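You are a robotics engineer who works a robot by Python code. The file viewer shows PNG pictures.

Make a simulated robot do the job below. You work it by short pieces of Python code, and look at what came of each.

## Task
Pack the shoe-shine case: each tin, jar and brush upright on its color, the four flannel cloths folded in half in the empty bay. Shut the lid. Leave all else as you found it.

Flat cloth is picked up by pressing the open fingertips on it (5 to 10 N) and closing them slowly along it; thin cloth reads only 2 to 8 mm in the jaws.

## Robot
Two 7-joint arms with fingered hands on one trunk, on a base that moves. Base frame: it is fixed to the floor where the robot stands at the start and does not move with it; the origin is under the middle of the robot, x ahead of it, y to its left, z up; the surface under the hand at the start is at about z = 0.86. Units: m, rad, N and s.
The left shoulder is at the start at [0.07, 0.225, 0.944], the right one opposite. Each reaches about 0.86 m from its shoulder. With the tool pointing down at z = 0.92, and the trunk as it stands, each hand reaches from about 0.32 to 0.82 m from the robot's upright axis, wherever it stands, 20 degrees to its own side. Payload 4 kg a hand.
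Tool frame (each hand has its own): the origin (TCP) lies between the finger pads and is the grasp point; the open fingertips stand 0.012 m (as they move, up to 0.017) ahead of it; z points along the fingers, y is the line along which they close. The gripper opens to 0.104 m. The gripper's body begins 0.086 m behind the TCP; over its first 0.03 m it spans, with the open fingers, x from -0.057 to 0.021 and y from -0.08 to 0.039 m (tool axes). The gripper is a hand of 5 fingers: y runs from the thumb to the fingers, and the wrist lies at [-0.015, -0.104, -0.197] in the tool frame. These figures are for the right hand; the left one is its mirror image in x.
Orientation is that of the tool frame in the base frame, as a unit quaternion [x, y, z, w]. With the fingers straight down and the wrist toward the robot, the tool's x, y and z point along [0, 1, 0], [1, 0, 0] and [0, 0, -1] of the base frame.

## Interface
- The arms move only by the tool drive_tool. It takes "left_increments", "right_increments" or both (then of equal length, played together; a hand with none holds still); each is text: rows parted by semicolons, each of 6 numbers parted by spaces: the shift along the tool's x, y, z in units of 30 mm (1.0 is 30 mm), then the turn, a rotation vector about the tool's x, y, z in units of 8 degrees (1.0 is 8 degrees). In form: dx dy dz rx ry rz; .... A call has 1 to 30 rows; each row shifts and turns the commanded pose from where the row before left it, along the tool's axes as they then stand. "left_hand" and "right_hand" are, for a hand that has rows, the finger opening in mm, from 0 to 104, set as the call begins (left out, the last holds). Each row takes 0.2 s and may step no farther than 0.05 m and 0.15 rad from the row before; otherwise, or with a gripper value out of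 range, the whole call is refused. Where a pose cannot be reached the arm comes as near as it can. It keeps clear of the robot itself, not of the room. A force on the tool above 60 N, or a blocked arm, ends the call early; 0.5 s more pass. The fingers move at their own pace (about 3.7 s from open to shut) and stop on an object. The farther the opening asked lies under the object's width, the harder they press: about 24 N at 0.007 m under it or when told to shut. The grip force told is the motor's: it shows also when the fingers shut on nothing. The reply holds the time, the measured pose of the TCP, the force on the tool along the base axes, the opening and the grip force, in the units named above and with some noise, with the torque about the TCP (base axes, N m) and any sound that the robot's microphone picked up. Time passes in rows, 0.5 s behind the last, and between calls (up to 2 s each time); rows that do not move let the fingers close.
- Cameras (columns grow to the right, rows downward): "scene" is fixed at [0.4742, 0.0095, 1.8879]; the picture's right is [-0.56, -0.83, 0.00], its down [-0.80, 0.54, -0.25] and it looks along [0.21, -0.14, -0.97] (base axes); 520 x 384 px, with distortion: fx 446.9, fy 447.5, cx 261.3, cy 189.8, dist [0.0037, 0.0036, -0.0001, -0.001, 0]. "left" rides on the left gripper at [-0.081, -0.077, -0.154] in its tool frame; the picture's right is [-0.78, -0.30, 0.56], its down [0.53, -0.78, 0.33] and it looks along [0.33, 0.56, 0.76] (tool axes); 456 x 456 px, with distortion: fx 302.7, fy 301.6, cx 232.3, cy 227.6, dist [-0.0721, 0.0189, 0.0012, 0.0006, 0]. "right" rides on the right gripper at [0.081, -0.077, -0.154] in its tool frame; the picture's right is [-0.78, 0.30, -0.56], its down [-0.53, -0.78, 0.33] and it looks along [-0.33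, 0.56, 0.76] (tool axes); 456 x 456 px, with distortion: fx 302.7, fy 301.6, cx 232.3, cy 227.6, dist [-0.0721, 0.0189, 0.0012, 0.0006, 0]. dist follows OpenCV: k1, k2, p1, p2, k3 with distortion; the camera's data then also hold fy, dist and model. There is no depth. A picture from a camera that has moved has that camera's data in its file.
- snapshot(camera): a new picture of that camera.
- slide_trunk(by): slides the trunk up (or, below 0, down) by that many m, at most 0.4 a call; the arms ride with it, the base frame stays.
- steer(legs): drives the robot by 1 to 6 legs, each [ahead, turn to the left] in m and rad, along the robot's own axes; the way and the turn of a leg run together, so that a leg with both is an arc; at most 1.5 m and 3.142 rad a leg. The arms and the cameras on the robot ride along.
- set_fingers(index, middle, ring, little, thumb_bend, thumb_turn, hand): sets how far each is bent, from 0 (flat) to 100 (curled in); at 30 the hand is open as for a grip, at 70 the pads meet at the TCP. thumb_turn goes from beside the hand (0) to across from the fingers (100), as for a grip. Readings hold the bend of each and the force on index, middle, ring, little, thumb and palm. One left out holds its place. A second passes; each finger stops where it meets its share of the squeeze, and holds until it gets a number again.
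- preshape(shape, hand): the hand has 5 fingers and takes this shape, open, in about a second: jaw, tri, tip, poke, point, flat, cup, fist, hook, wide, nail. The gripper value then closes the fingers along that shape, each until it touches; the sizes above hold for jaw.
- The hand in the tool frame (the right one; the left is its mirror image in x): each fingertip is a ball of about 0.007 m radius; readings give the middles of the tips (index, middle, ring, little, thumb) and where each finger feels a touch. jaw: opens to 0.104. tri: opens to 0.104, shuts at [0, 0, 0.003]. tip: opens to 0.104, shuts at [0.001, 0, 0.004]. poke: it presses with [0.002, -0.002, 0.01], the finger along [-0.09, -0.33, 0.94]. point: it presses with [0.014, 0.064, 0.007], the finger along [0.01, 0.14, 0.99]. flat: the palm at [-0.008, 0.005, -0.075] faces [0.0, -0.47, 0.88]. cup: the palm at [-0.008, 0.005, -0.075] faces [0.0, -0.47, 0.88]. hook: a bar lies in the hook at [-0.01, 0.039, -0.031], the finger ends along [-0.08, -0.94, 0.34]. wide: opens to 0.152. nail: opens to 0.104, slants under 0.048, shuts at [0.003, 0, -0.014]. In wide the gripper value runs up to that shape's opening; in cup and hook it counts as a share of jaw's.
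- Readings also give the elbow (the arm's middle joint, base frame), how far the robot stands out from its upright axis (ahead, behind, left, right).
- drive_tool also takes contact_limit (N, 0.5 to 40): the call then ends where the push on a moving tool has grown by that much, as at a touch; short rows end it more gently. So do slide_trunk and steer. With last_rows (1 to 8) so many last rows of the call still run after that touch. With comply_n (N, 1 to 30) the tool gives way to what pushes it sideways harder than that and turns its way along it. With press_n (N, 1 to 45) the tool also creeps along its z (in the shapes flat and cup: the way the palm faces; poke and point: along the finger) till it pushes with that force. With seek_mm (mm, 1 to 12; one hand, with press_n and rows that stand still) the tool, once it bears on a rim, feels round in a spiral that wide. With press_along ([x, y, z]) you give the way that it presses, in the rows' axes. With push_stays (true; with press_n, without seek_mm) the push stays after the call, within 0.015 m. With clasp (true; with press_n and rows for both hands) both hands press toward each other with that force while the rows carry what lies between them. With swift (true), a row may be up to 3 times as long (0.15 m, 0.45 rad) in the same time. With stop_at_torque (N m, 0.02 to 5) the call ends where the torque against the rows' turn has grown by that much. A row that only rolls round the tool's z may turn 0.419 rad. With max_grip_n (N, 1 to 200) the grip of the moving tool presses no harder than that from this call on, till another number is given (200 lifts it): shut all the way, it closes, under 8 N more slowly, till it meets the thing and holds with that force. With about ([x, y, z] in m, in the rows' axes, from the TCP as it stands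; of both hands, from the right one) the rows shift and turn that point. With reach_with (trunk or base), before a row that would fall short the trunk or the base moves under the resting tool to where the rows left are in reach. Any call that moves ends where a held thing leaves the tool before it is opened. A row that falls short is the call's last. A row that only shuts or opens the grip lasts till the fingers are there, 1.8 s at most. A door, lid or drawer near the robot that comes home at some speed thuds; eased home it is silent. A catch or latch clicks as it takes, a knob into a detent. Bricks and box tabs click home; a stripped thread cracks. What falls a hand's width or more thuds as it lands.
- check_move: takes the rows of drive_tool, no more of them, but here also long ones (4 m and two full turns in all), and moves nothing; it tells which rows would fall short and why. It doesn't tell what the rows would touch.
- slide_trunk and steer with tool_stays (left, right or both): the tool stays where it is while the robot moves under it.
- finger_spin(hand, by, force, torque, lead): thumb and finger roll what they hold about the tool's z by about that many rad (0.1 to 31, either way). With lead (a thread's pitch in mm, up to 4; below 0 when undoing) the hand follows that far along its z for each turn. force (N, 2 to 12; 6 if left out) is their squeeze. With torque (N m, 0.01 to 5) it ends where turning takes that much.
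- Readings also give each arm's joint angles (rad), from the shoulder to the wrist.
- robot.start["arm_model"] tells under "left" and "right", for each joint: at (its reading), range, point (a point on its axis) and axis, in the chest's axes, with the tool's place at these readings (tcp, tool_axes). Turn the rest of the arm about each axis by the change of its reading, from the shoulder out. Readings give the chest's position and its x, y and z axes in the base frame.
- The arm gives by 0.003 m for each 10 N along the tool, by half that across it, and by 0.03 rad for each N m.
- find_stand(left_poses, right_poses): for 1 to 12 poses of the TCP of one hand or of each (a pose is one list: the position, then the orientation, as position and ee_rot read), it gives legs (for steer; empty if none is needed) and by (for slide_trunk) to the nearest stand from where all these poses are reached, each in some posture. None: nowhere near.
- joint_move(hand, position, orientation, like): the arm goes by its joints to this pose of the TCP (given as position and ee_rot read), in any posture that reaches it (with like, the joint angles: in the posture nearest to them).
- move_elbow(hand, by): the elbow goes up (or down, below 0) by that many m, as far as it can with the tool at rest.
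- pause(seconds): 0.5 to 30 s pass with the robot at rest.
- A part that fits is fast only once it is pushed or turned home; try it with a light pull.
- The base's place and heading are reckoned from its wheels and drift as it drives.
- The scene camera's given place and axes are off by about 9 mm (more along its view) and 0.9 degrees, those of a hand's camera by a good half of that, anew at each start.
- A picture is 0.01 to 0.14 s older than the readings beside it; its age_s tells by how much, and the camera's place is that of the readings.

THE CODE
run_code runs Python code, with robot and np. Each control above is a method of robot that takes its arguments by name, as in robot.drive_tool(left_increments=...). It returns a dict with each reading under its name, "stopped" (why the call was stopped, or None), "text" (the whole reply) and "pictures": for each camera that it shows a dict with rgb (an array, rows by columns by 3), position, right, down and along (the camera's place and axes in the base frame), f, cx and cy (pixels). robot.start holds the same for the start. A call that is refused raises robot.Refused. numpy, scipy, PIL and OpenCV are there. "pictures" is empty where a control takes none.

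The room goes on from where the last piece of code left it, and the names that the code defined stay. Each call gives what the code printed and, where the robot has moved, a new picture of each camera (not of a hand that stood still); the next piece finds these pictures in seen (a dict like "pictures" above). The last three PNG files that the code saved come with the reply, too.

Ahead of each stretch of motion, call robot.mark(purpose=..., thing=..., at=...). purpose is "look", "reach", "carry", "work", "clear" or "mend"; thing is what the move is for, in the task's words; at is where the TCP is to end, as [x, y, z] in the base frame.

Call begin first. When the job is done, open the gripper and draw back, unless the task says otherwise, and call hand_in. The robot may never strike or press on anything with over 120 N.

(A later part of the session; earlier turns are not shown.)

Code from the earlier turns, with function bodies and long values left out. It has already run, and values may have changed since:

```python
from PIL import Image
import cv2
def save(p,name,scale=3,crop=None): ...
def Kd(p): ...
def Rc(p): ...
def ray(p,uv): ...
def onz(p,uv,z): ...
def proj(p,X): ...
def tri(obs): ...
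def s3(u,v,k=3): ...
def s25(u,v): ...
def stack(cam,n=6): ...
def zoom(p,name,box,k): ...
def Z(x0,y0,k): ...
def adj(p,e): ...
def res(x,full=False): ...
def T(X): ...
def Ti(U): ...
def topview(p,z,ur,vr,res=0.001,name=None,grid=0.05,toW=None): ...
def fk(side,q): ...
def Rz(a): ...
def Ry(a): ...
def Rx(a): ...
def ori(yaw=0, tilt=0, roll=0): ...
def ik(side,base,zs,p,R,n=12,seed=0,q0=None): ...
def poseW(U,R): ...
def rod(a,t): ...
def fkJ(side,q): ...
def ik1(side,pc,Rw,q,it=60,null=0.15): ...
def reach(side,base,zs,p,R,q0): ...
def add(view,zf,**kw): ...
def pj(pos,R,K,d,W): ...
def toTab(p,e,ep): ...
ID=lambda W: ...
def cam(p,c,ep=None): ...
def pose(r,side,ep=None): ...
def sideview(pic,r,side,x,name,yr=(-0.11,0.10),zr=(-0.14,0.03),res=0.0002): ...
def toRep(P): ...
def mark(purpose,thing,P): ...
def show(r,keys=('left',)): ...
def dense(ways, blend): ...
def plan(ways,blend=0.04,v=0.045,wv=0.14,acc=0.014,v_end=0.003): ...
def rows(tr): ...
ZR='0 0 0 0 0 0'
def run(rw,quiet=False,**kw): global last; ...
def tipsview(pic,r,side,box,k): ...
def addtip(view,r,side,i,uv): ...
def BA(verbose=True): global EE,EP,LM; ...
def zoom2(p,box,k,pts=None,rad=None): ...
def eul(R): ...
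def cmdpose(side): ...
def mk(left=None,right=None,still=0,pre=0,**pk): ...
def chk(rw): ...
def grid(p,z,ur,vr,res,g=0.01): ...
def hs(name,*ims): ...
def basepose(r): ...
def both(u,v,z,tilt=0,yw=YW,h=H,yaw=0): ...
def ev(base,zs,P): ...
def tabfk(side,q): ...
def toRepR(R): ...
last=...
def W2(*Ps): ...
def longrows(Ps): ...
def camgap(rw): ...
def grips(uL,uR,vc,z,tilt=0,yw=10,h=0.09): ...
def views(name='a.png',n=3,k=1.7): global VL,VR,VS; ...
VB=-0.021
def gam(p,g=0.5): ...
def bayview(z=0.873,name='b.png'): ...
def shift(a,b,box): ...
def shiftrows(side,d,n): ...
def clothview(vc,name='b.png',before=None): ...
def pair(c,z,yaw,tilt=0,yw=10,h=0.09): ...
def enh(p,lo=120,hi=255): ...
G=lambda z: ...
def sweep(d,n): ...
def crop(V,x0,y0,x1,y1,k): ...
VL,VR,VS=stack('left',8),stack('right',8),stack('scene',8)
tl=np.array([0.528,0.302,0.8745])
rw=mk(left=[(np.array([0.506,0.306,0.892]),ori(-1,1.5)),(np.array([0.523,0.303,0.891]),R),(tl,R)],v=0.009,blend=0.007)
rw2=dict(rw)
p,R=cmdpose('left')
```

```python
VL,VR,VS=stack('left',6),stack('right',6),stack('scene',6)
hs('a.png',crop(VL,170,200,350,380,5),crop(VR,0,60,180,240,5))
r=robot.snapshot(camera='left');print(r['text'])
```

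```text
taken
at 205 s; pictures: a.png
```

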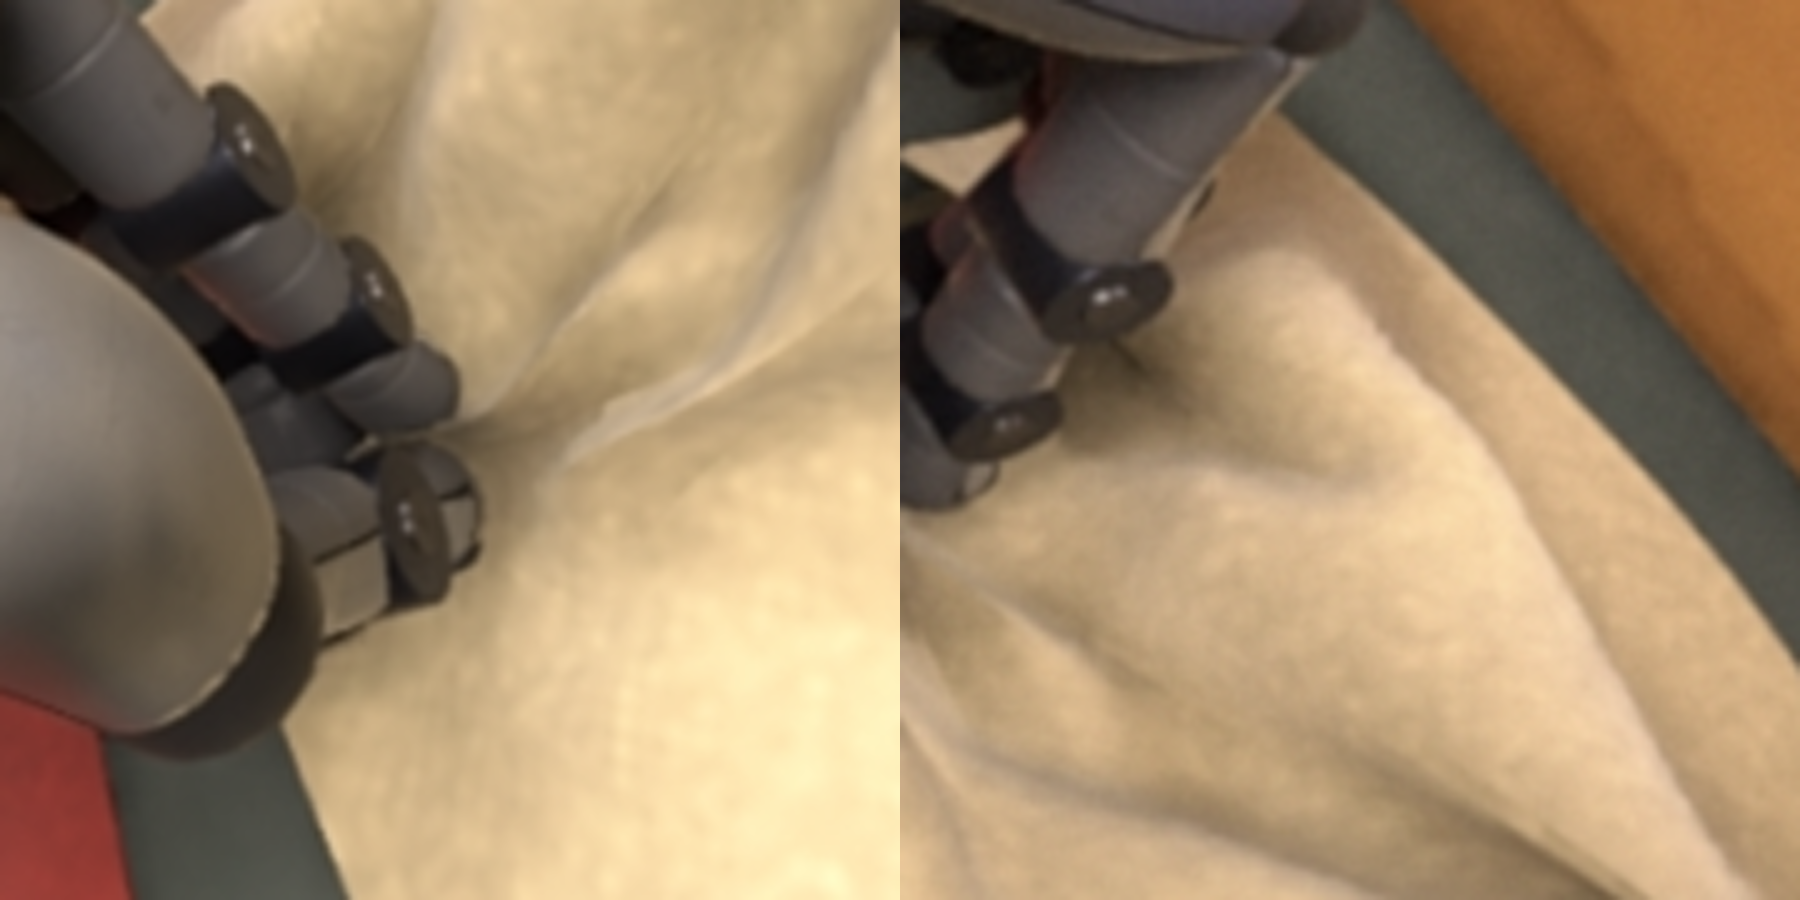

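```python
pl,Rl=cmdpose('left');pr,Rr=cmdpose('right');print(pl,pr)
L1=(np.array([0.533,0.3015,0.893]),ori(-4,1.5));R1=(np.array([0.558,0.143,0.935]),ori(22,1.5))
L2=(np.array([0.535,0.304,0.935]),ori(-8,1));R2=(np.array([0.556,0.141,0.955]),ori(24,1))
rw=mk(left=[L1,L2],right=[R1,R2],v=0.009,wv=0.05,blend=0.01)
chk(rw);print(camgap(rw))
mark('carry','cream flannel cloth',L2[0])
run(rw)
print(last['left_fingertips'])
views('a.png'); clothview(0.23,'b.png')
```

```text
[0.5342 0.3022 0.8702] [0.5585 0.1436 0.9251]
8 rows; ['every row is in reach']
0.06
stopped: None t 207.3
left [0.5345 0.3037 0.9351] yaw/tilt/roll [-8.   1.   0.1] F [-0.9, 1.2, -0.9] w 0.0 g 17.5 ff [0.0, 0.0, 0.0, 0.1, 0.0, 0.0] 
    q [1.901, 0.658, -1.649, 2.32, 1.201, -1.642, 1.798] elb [0.521 0.63  1.151] chest z 1.0639
right [0.5562 0.1407 0.955 ] yaw/tilt/roll [23.9  1.2  0.1] F [2.0, -0.2, -1.9] w 0.0 g 18.1 ff [0.1, 0.1, 0.1, 0.0, 0.1, 0.0] 
    q [1.588, 0.674, -1.311, 1.984, 1.311, -1.264, 0.632] elb [ 0.292 -0.165  1.074] chest z 1.0639
>> left joints allow a turn about the tool's z of: [4.538, -1.396]
>> right joints allow a turn about the tool's z of: [2.967, -3.142]
[[-0.0048, -0.0029, 0.002], [0.0096, -0.006, 0.0006], [0.0254, -0.0053, -0.0653], [0.0367, -0.0067, -0.0708], [-0.0006, -0.016, 0.002]]
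at 207 s; pictures: scene, right, left, a.png, b.png
```

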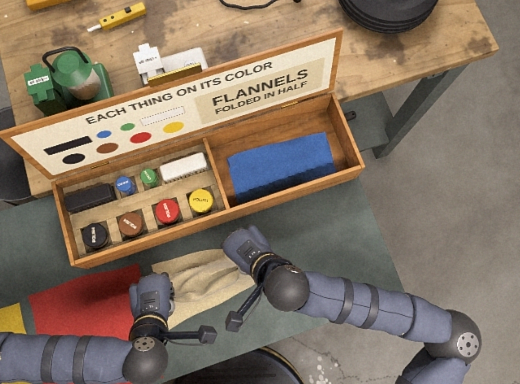

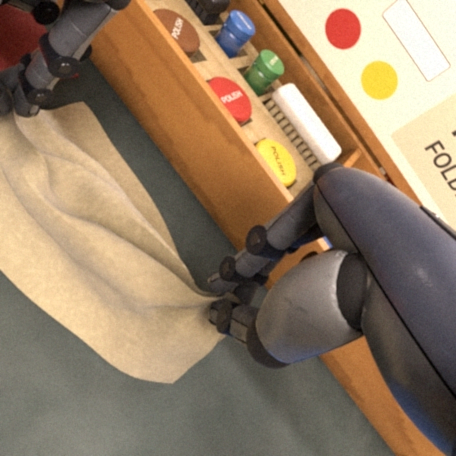

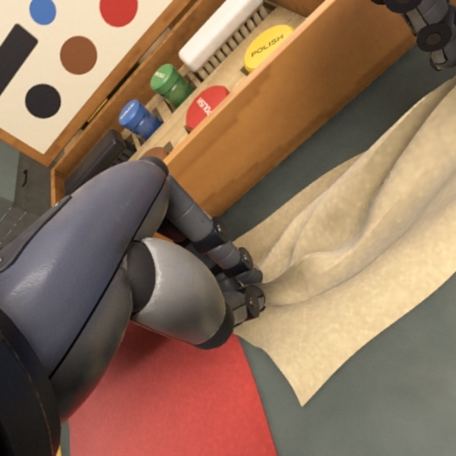

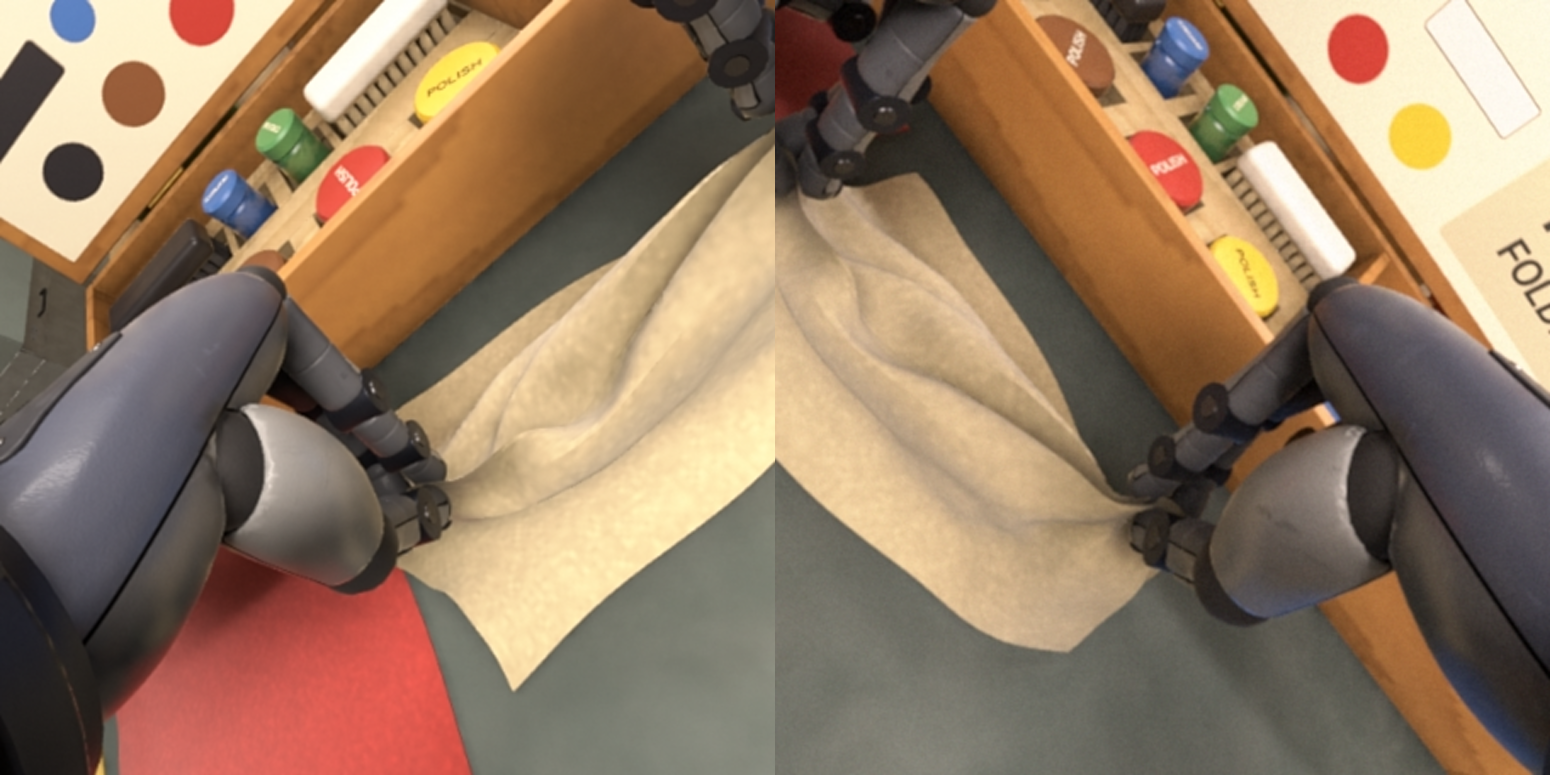

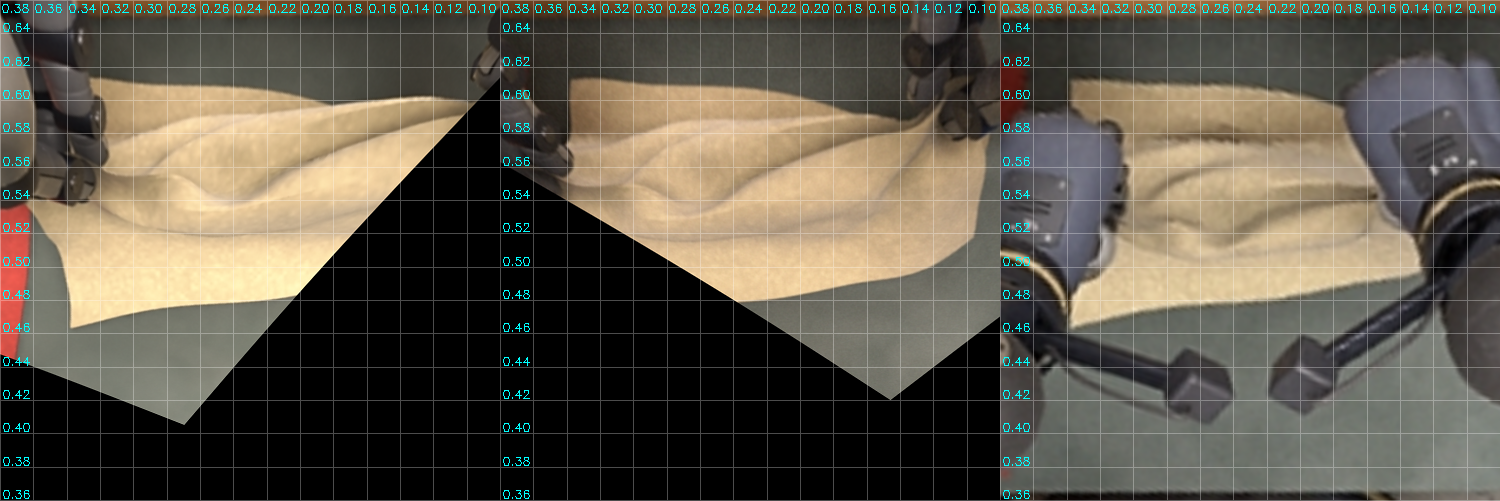

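```python
VC=VB-0.005;H=0.087;YW=13
P1=pair((0.548,0.215),1.01,4,0,YW+1,0.086)
P2=pair((0.565,0.10),1.085,0,0,YW,H)
P3=pair((0.64,VC+0.005),1.10,0,0,YW,H)
P4=pair((0.70,VC),1.095,0,0,YW,H)
P5=pair((0.685,VC),1.02,0,0,YW,H)
rw=mk(**W2(P1,P2,P3,P4,P5),v=0.03,wv=0.08,blend=0.04,acc=0.008)
chk(rw);print(camgap(rw))
lay=[pair((0.692,VC),1.005,0,1,YW,H),pair((0.75,VC),0.94,0,10,YW,H),pair((0.783,VC),0.897,0,18,YW,H)]
chk(longrows([P1,P2,P3,P4,P5]+lay))
print(camgap(longrows([P1,P2,P3,P4,P5]+lay)))
bayview(0.873,'b.png')
```

```text
20 rows; ['every row is in reach']
0.055
8 rows; ['every row is in reach']
0.055
at 207 s; pictures: scene, b.png
```

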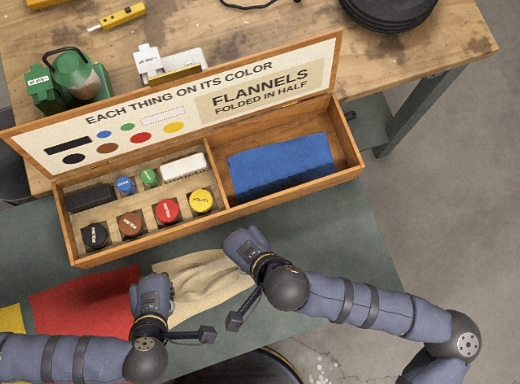

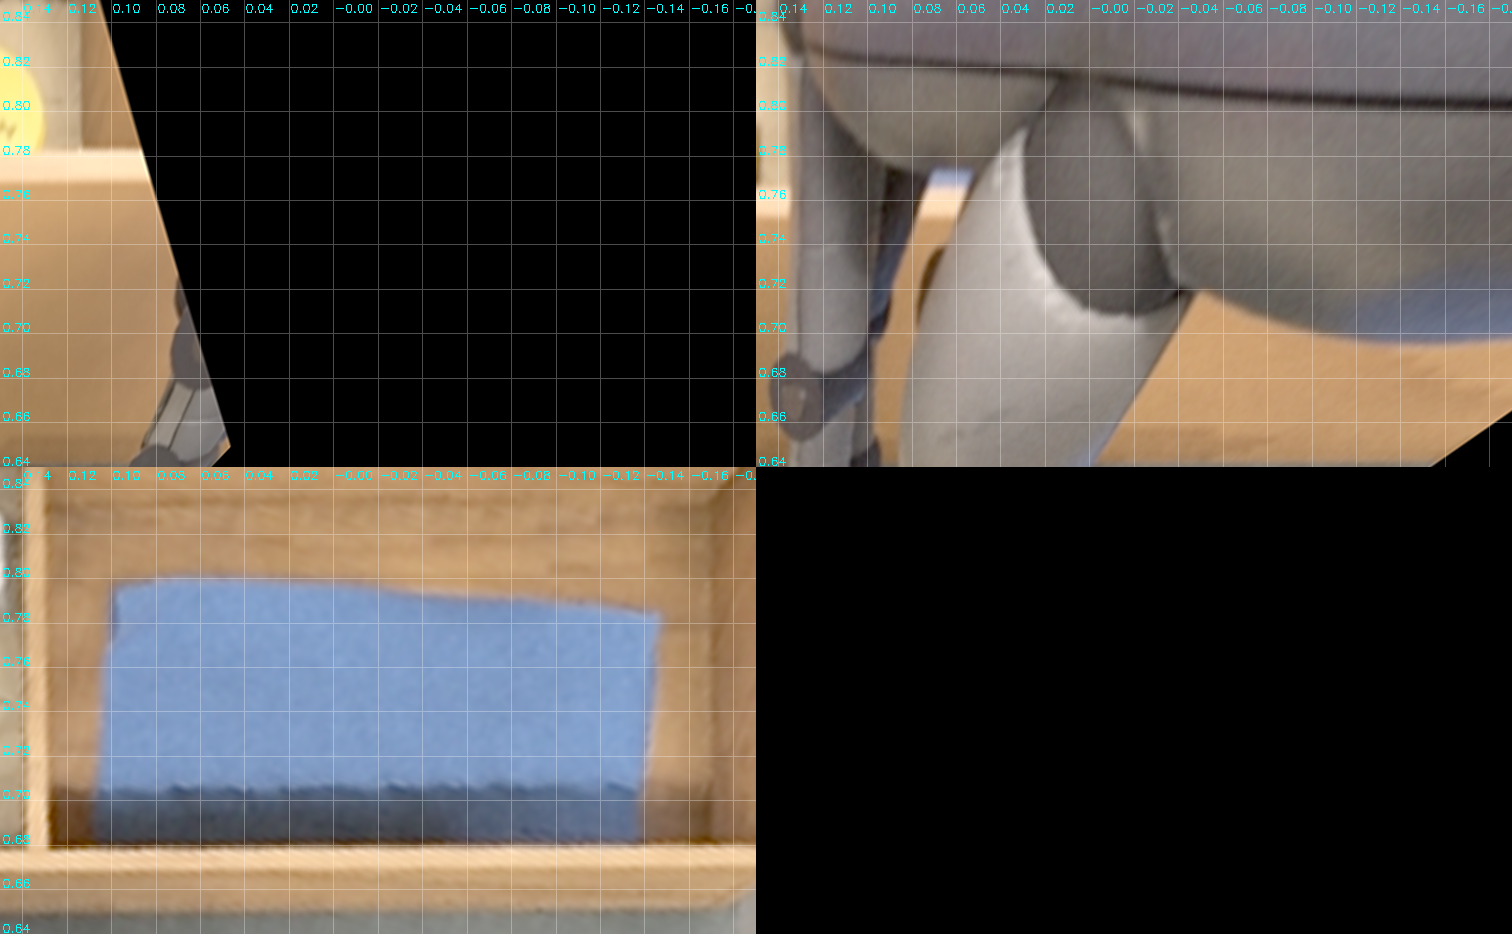

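```python
P4=pair((0.705,VC),1.085,0,0,YW,H)
P3=pair((0.635,VC+0.008),1.098,0,0,YW,H)
rw=mk(**W2(P1,P2,P3,P4),v=0.028,wv=0.08,blend=0.04,acc=0.008)
chk(rw);print(camgap(rw))
mark('carry','cream flannel cloth',P4['left'][0])
run(rw)
views('a.png')
Image.fromarray(crop(VS,170,100,390,300,4)).save('b.png')
```

```text
18 rows; ['every row is in reach']
0.055
stopped: None t 211.5
left [0.7046 0.0607 1.0851] yaw/tilt/roll [-12.9   0.1   0.1] F [0.0, -0.6, -1.3] w 0.0 g 18.4 ff [0.1, 0.1, 0.1, 0.0, 0.0, 0.0] 
    q [1.981, -0.171, -1.555, 0.688, 1.351, -1.457, 0.929] elb [0.48  0.368 1.193] chest z 1.0644
right [ 0.7047 -0.1126  1.0853] yaw/tilt/roll [12.9  0.  -0.2] F [-0.1, -0.1, -0.6] w 0.0 g 18.2 ff [0.0, 0.1, 0.1, 0.0, 0.0, 0.0] 
    q [1.805, 0.469, -1.176, 0.731, 1.492, -1.429, -0.246] elb [ 0.331 -0.117  1.142] chest z 1.0644
>> left joints allow a turn about the tool's z of: [1.047, -0.175]
>> right joints allow a turn about the tool's z of: [1.745, -0.175]
at 212 s; pictures: scene, right, left, a.png, b.png
```

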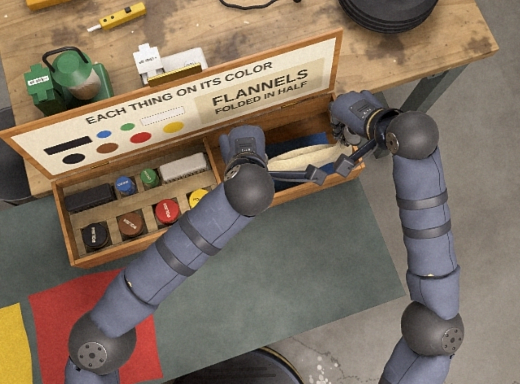

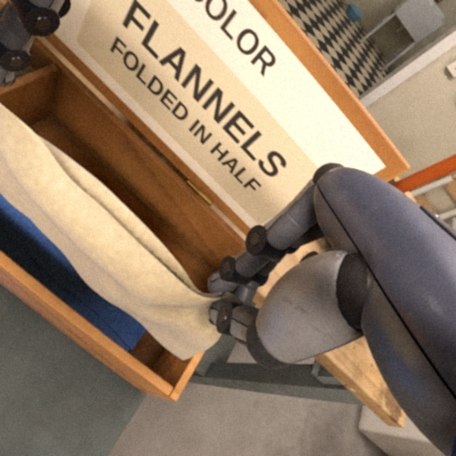

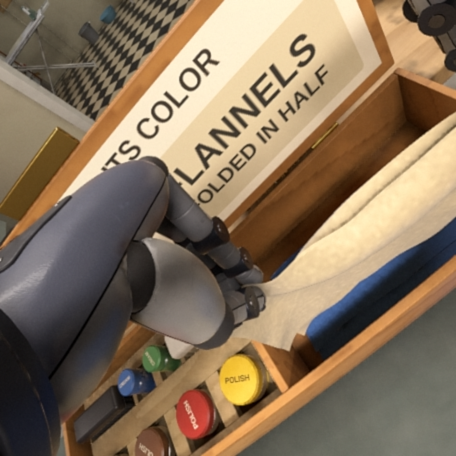

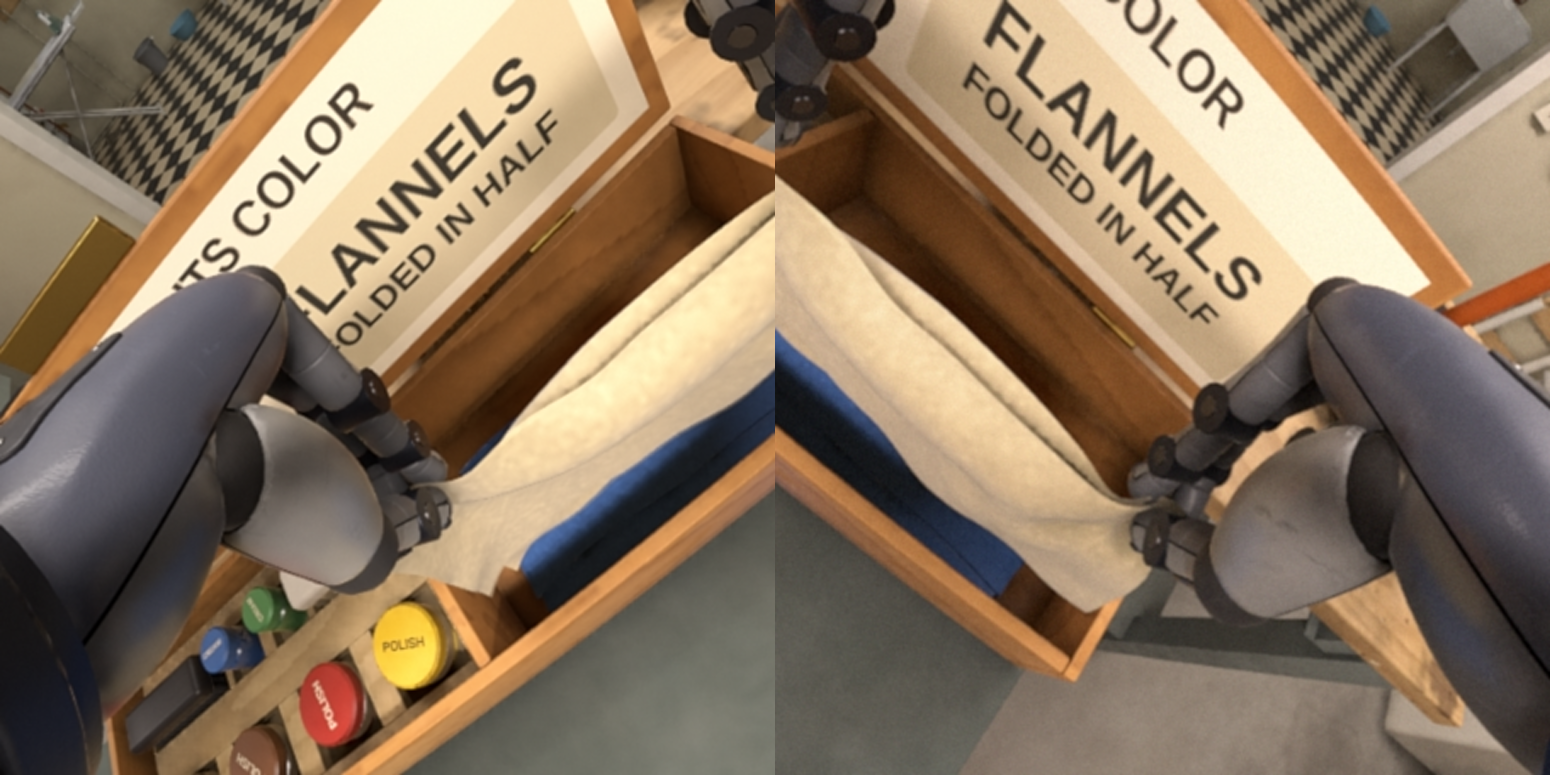

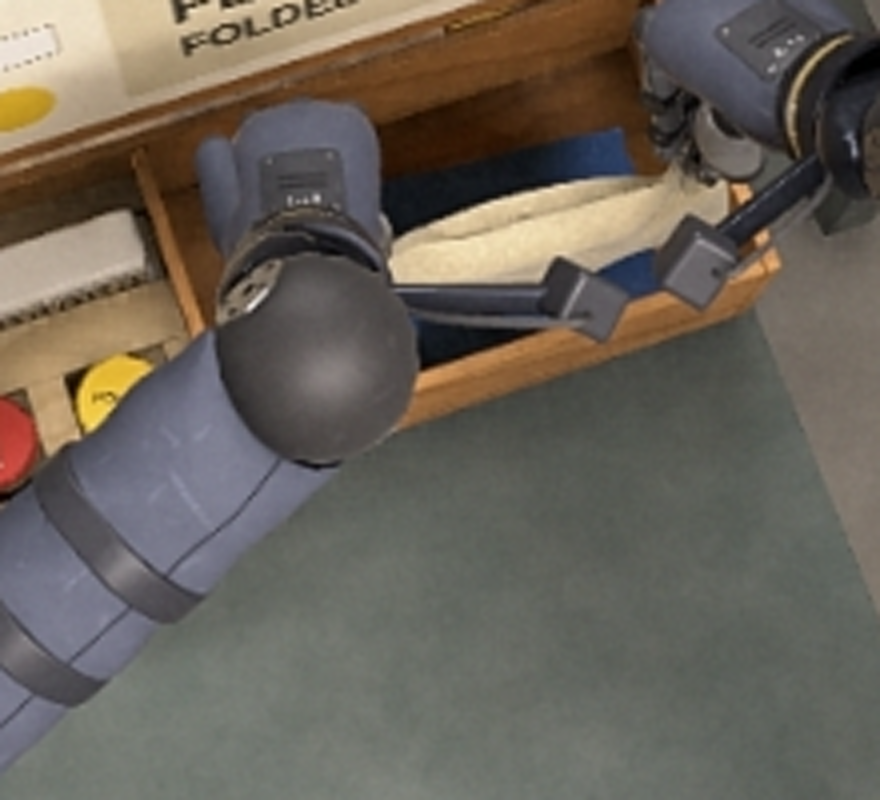

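```python
def vplane(p,u0,vr,zr,res=0.0005,g=0.02):
    vs=np.arange(vr[1],vr[0],-res);zs=np.arange(zr[1],zr[0],-res)
    Vv,Zz=np.meshgrid(vs,zs);X=np.c_[np.full(Vv.size,u0),Vv.ravel(),Zz.ravel()]
    uv=proj(p,X).reshape(len(zs),len(vs),2).astype(np.float32)
    im=np.ascontiguousarray(cv2.remap(np.clip(p['rgb'],0,255).astype(np.uint8),uv[...,0],uv[...,1],cv2.INTER_CUBIC))
    for v in np.arange(np.ceil(vr[0]/g)*g,vr[1],g):
        x=int((vr[1]-v)/res);cv2.line(im,(x,0),(x,6),(255,255,255),1);cv2.putText(im,'%.2f'%v,(x-12,18),0,.33,(0,255,255),1)
    for z in np.arange(np.ceil(zr[0]/g)*g,zr[1],g):
        y=int((zr[1]-z)/res);o=im.copy();cv2.line(o,(0,y),(im.shape[1],y),(255,255,255),1);im=cv2.addWeighted(im,.7,o,.3,0);cv2.putText(im,'%.2f'%z,(2,y-2),0,.33,(0,255,255),1)
    return im
CL,CR,CS=cam(VL,'l'),cam(VR,'r'),cam(VS,'s',0)
hs('a.png',vplane(CL,0.70,(-0.19,0.14),(0.90,1.12),0.00045),vplane(CR,0.70,(-0.19,0.14),(0.90,1.12),0.00045))
print(CL['position'],CR['position'],CS['position'])
# near-right corner seen in right cam and scene
print(tri([(CR,(1088/1.7-456,611/1.7)),(CS,(170+727/4,100+222/4))]))
hs('b.png',crop(VL,200,110,456,380,3),crop(VR,0,100,256,370,3))
```

```text
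[0.6126 0.005  1.2393] [ 0.6146 -0.0517  1.2333] [0.4538 0.132  1.8874]
(array([ 0.6772, -0.1501,  0.9893]), [0.0001, 0.0001])
at 212 s; pictures: a.png, b.png
```

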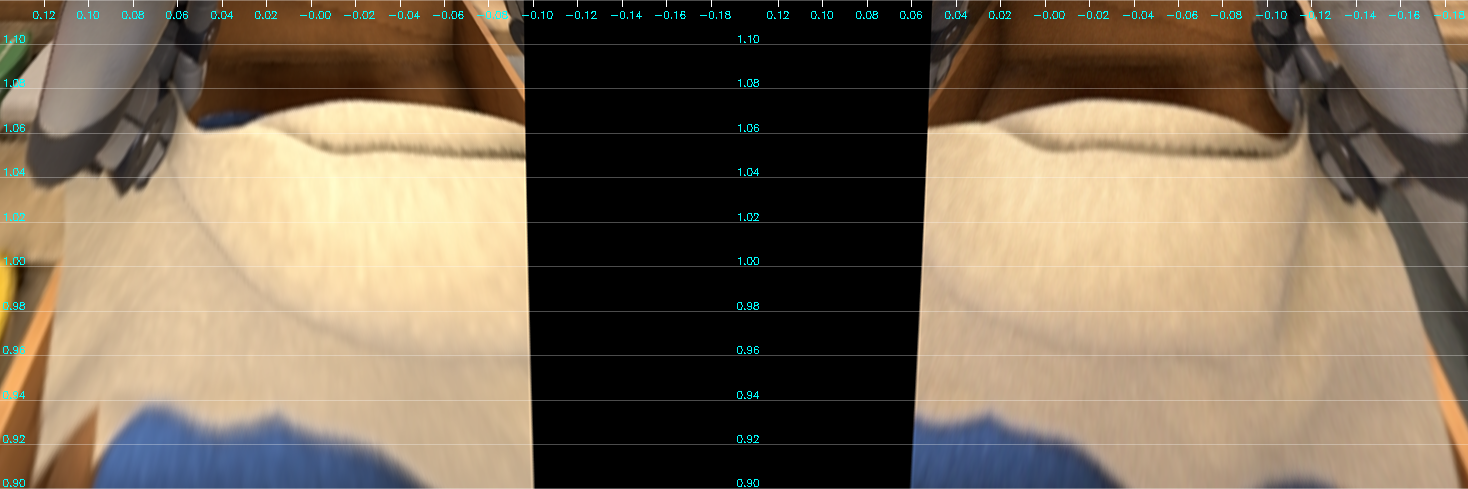

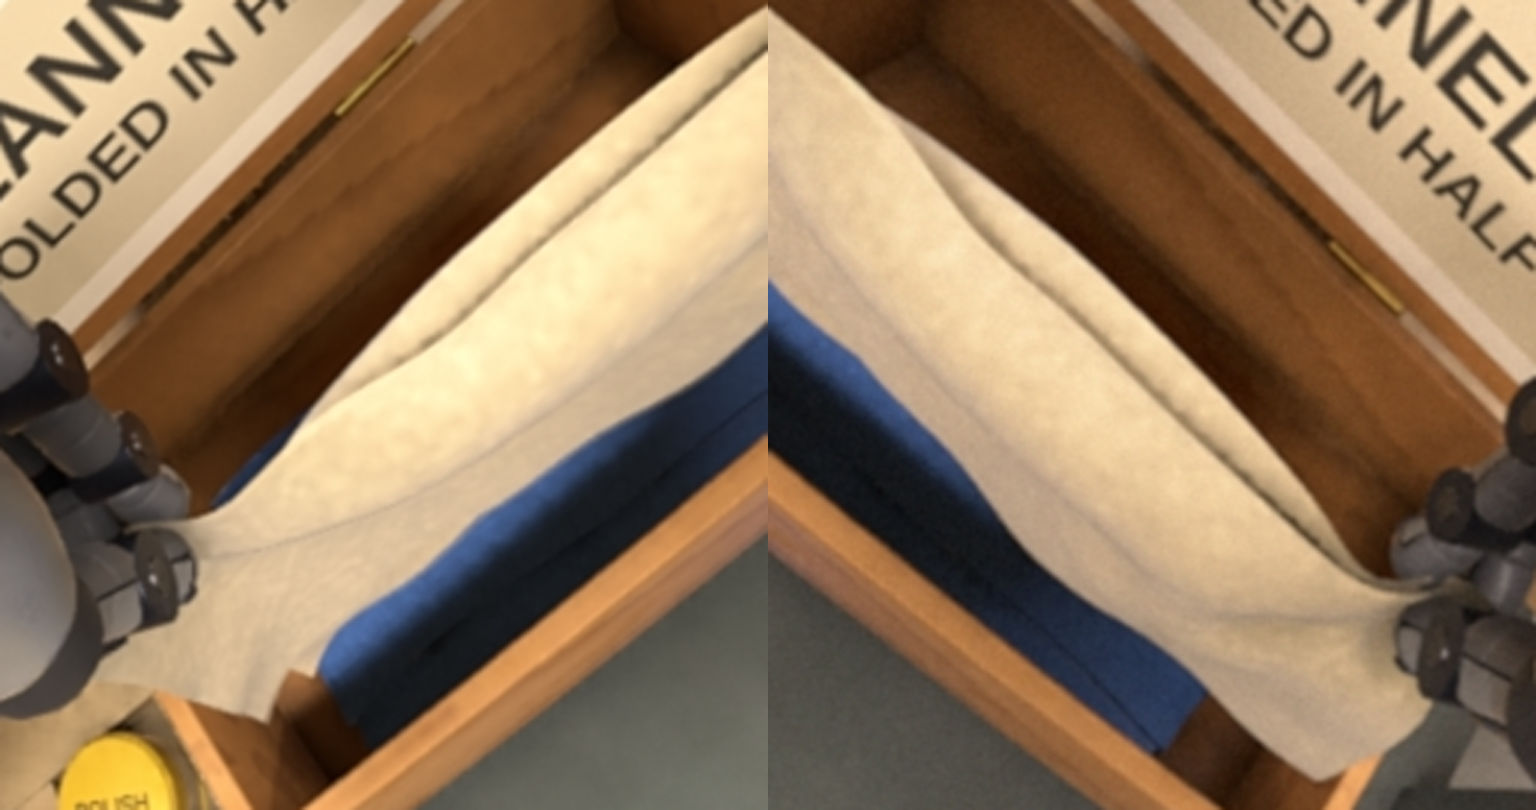

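```python
H=0.0905;VC=VB-0.003
Q1=pair((0.703,VC),1.035,0,0,YW-1,H);Q2=pair((0.686,VC),1.008,0,0,YW-1,H)
rw=mk(**W2(Q1,Q2),v=0.014,wv=0.06,blend=0.015,acc=0.008)
chk(rw);print(camgap(rw))
mark('carry','cream flannel cloth',Q2['left'][0])
run(rw)
views('a.png')
Image.fromarray(crop(VS,170,100,390,300,4)).save('b.png')
```

```text
8 rows; ['every row is in reach']
0.055
stopped: None t 213.8
left [0.6862 0.0664 1.008 ] yaw/tilt/roll [-11.8   0.2   0.1] F [1.4, -0.8, 1.0] w 0.0 g 17.9 ff [0.1, 0.0, 0.1, 0.0, 0.1, 0.0] 
    q [1.894, -0.052, -1.632, 1.021, 1.29, -1.415, 1.182] elb [0.507 0.401 1.167] chest z 1.0637
right [ 0.6862 -0.1144  1.0081] yaw/tilt/roll [12.3  0.3  0.2] F [2.1, 0.2, -0.9] w 0.0 g 17.9 ff [0.0, 0.1, 0.0, 0.0, 0.1, 0.0] 
    q [1.644, 0.648, -1.201, 1.058, 1.489, -1.311, -0.112] elb [ 0.298 -0.16   1.091] chest z 1.0637
>> left joints allow a turn about the tool's z of: [1.571, -0.524]
>> right joints allow a turn about the tool's z of: [2.094, -0.698]
at 214 s; pictures: scene, right, left, a.png, b.png
```

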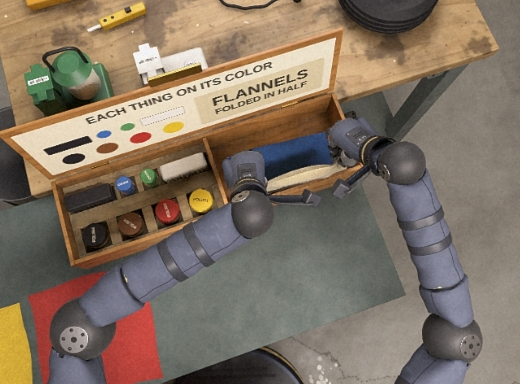

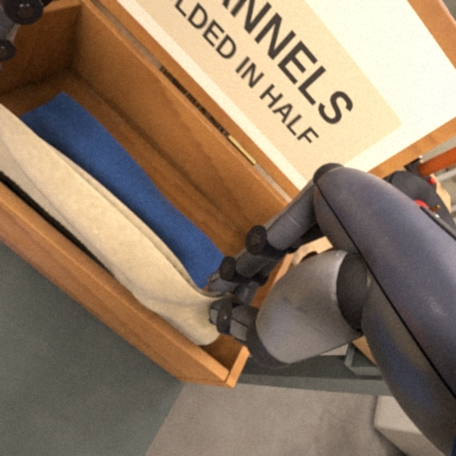

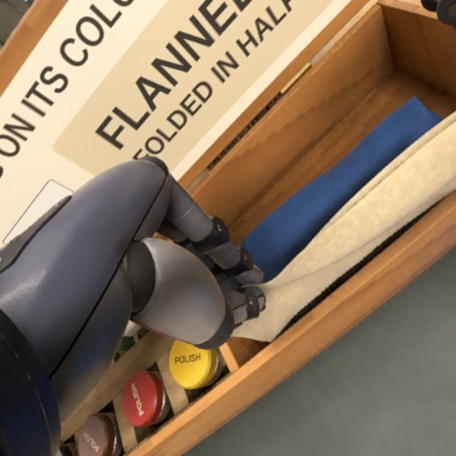

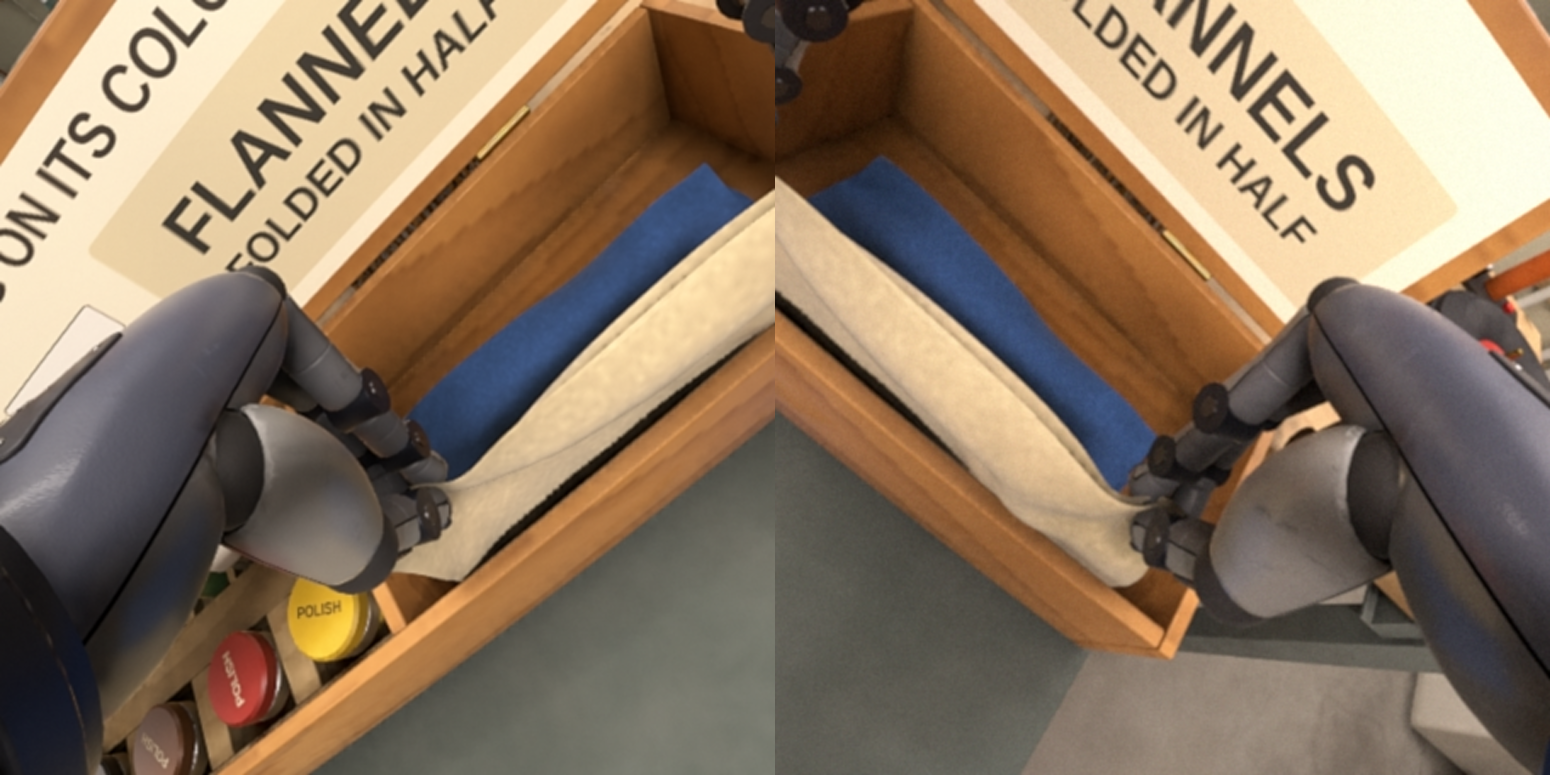

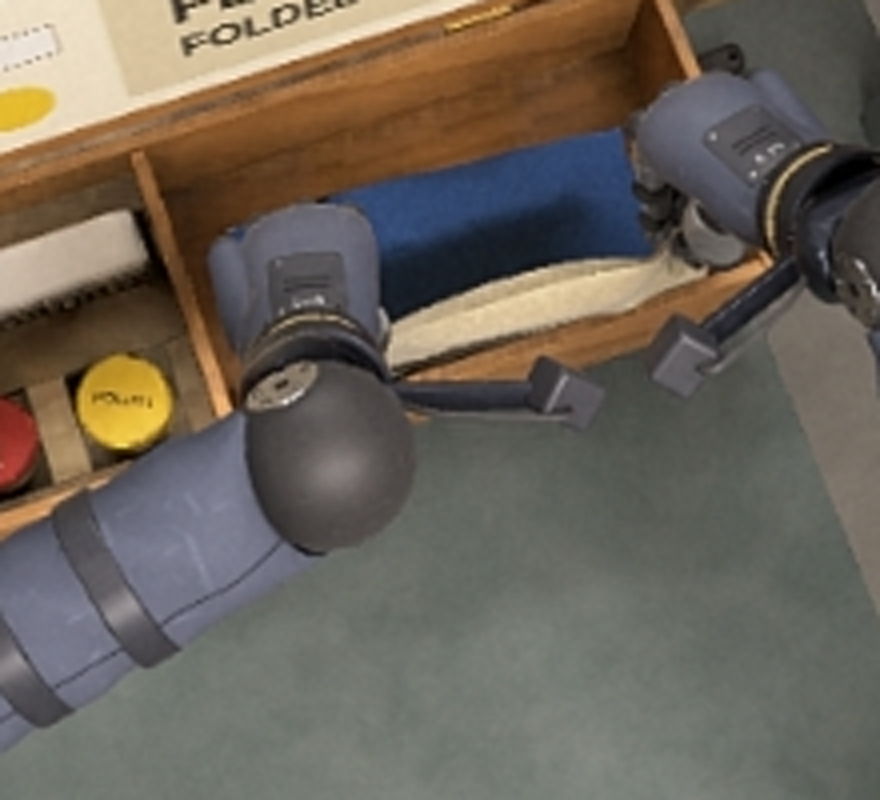

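```python
VL,VR=stack('left',6),stack('right',6)
hs('a.png',crop(gam(VL,.8),220,150,456,380,3.4),crop(gam(VR,.8),30,150,266,380,3.4))
```

```text
at 214 s; pictures: a.png
```

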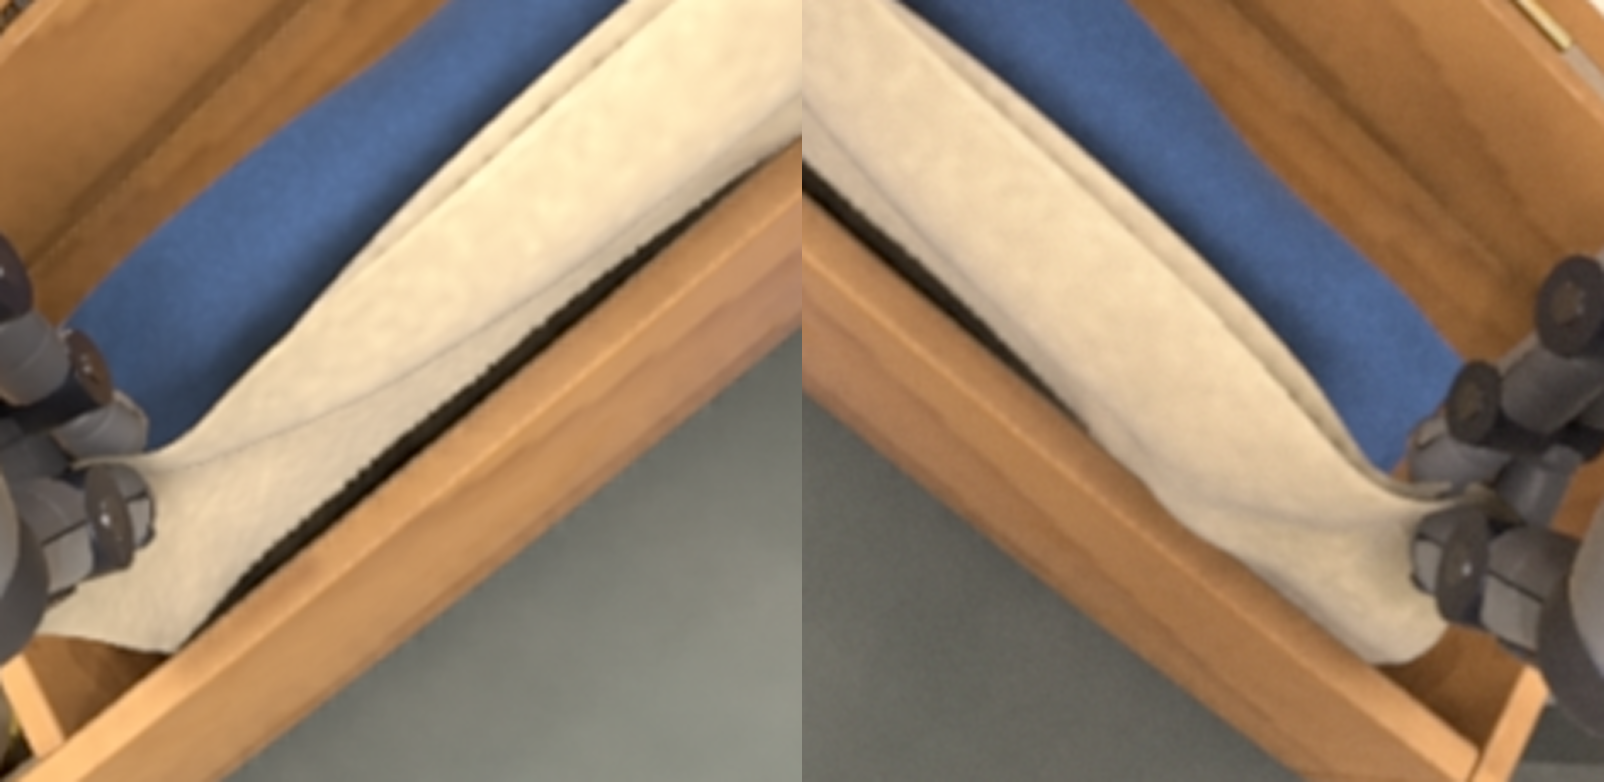

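```python
VC=VB-0.001
lay=[pair((0.688,VC),0.995,0,0,12,H),pair((0.70,VC),0.982,0,1,12,H),pair((0.755,VC),0.930,0,10,11,H),pair((0.782,VC),0.897,0,18,11,H)]
rw=mk(**W2(*lay),v=0.012,wv=0.06,blend=0.015)
chk(rw);print(camgap(rw))
mark('work','cream flannel cloth',lay[-1]['left'][0])
run(rw)
views('a.png');bayview(0.878,'b.png')
```

```text
13 rows; ['every row is in reach']
0.059
stopped: None t 217.5
left [0.7818 0.0673 0.8968] yaw/tilt/roll [-10.9  18.1   0.1] F [0.6, 0.8, 0.4] w 0.0 g 17.6 ff [0.0, 0.0, 0.0, 0.0, 0.1, 0.0] 
    q [1.662, -0.03, -1.784, 0.997, 0.812, -1.119, 1.405] elb [0.525 0.403 1.089] chest z 1.0632
right [ 0.7823 -0.1128  0.8967] yaw/tilt/roll [11.  18.1 -0.1] F [0.8, 1.1, -0.8] w 0.0 g 17.4 ff [0.0, 0.1, 0.0, 0.0, 0.0, 0.0] 
    q [1.379, 0.545, -1.148, 0.888, 1.47, -0.771, -0.284] elb [ 0.32  -0.136  1.015] chest z 1.0632
>> left joints allow a turn about the tool's z of: [1.571, -0.698]
>> right joints allow a turn about the tool's z of: [1.745, -0.349]
at 218 s; pictures: scene, right, left, a.png, b.png
```

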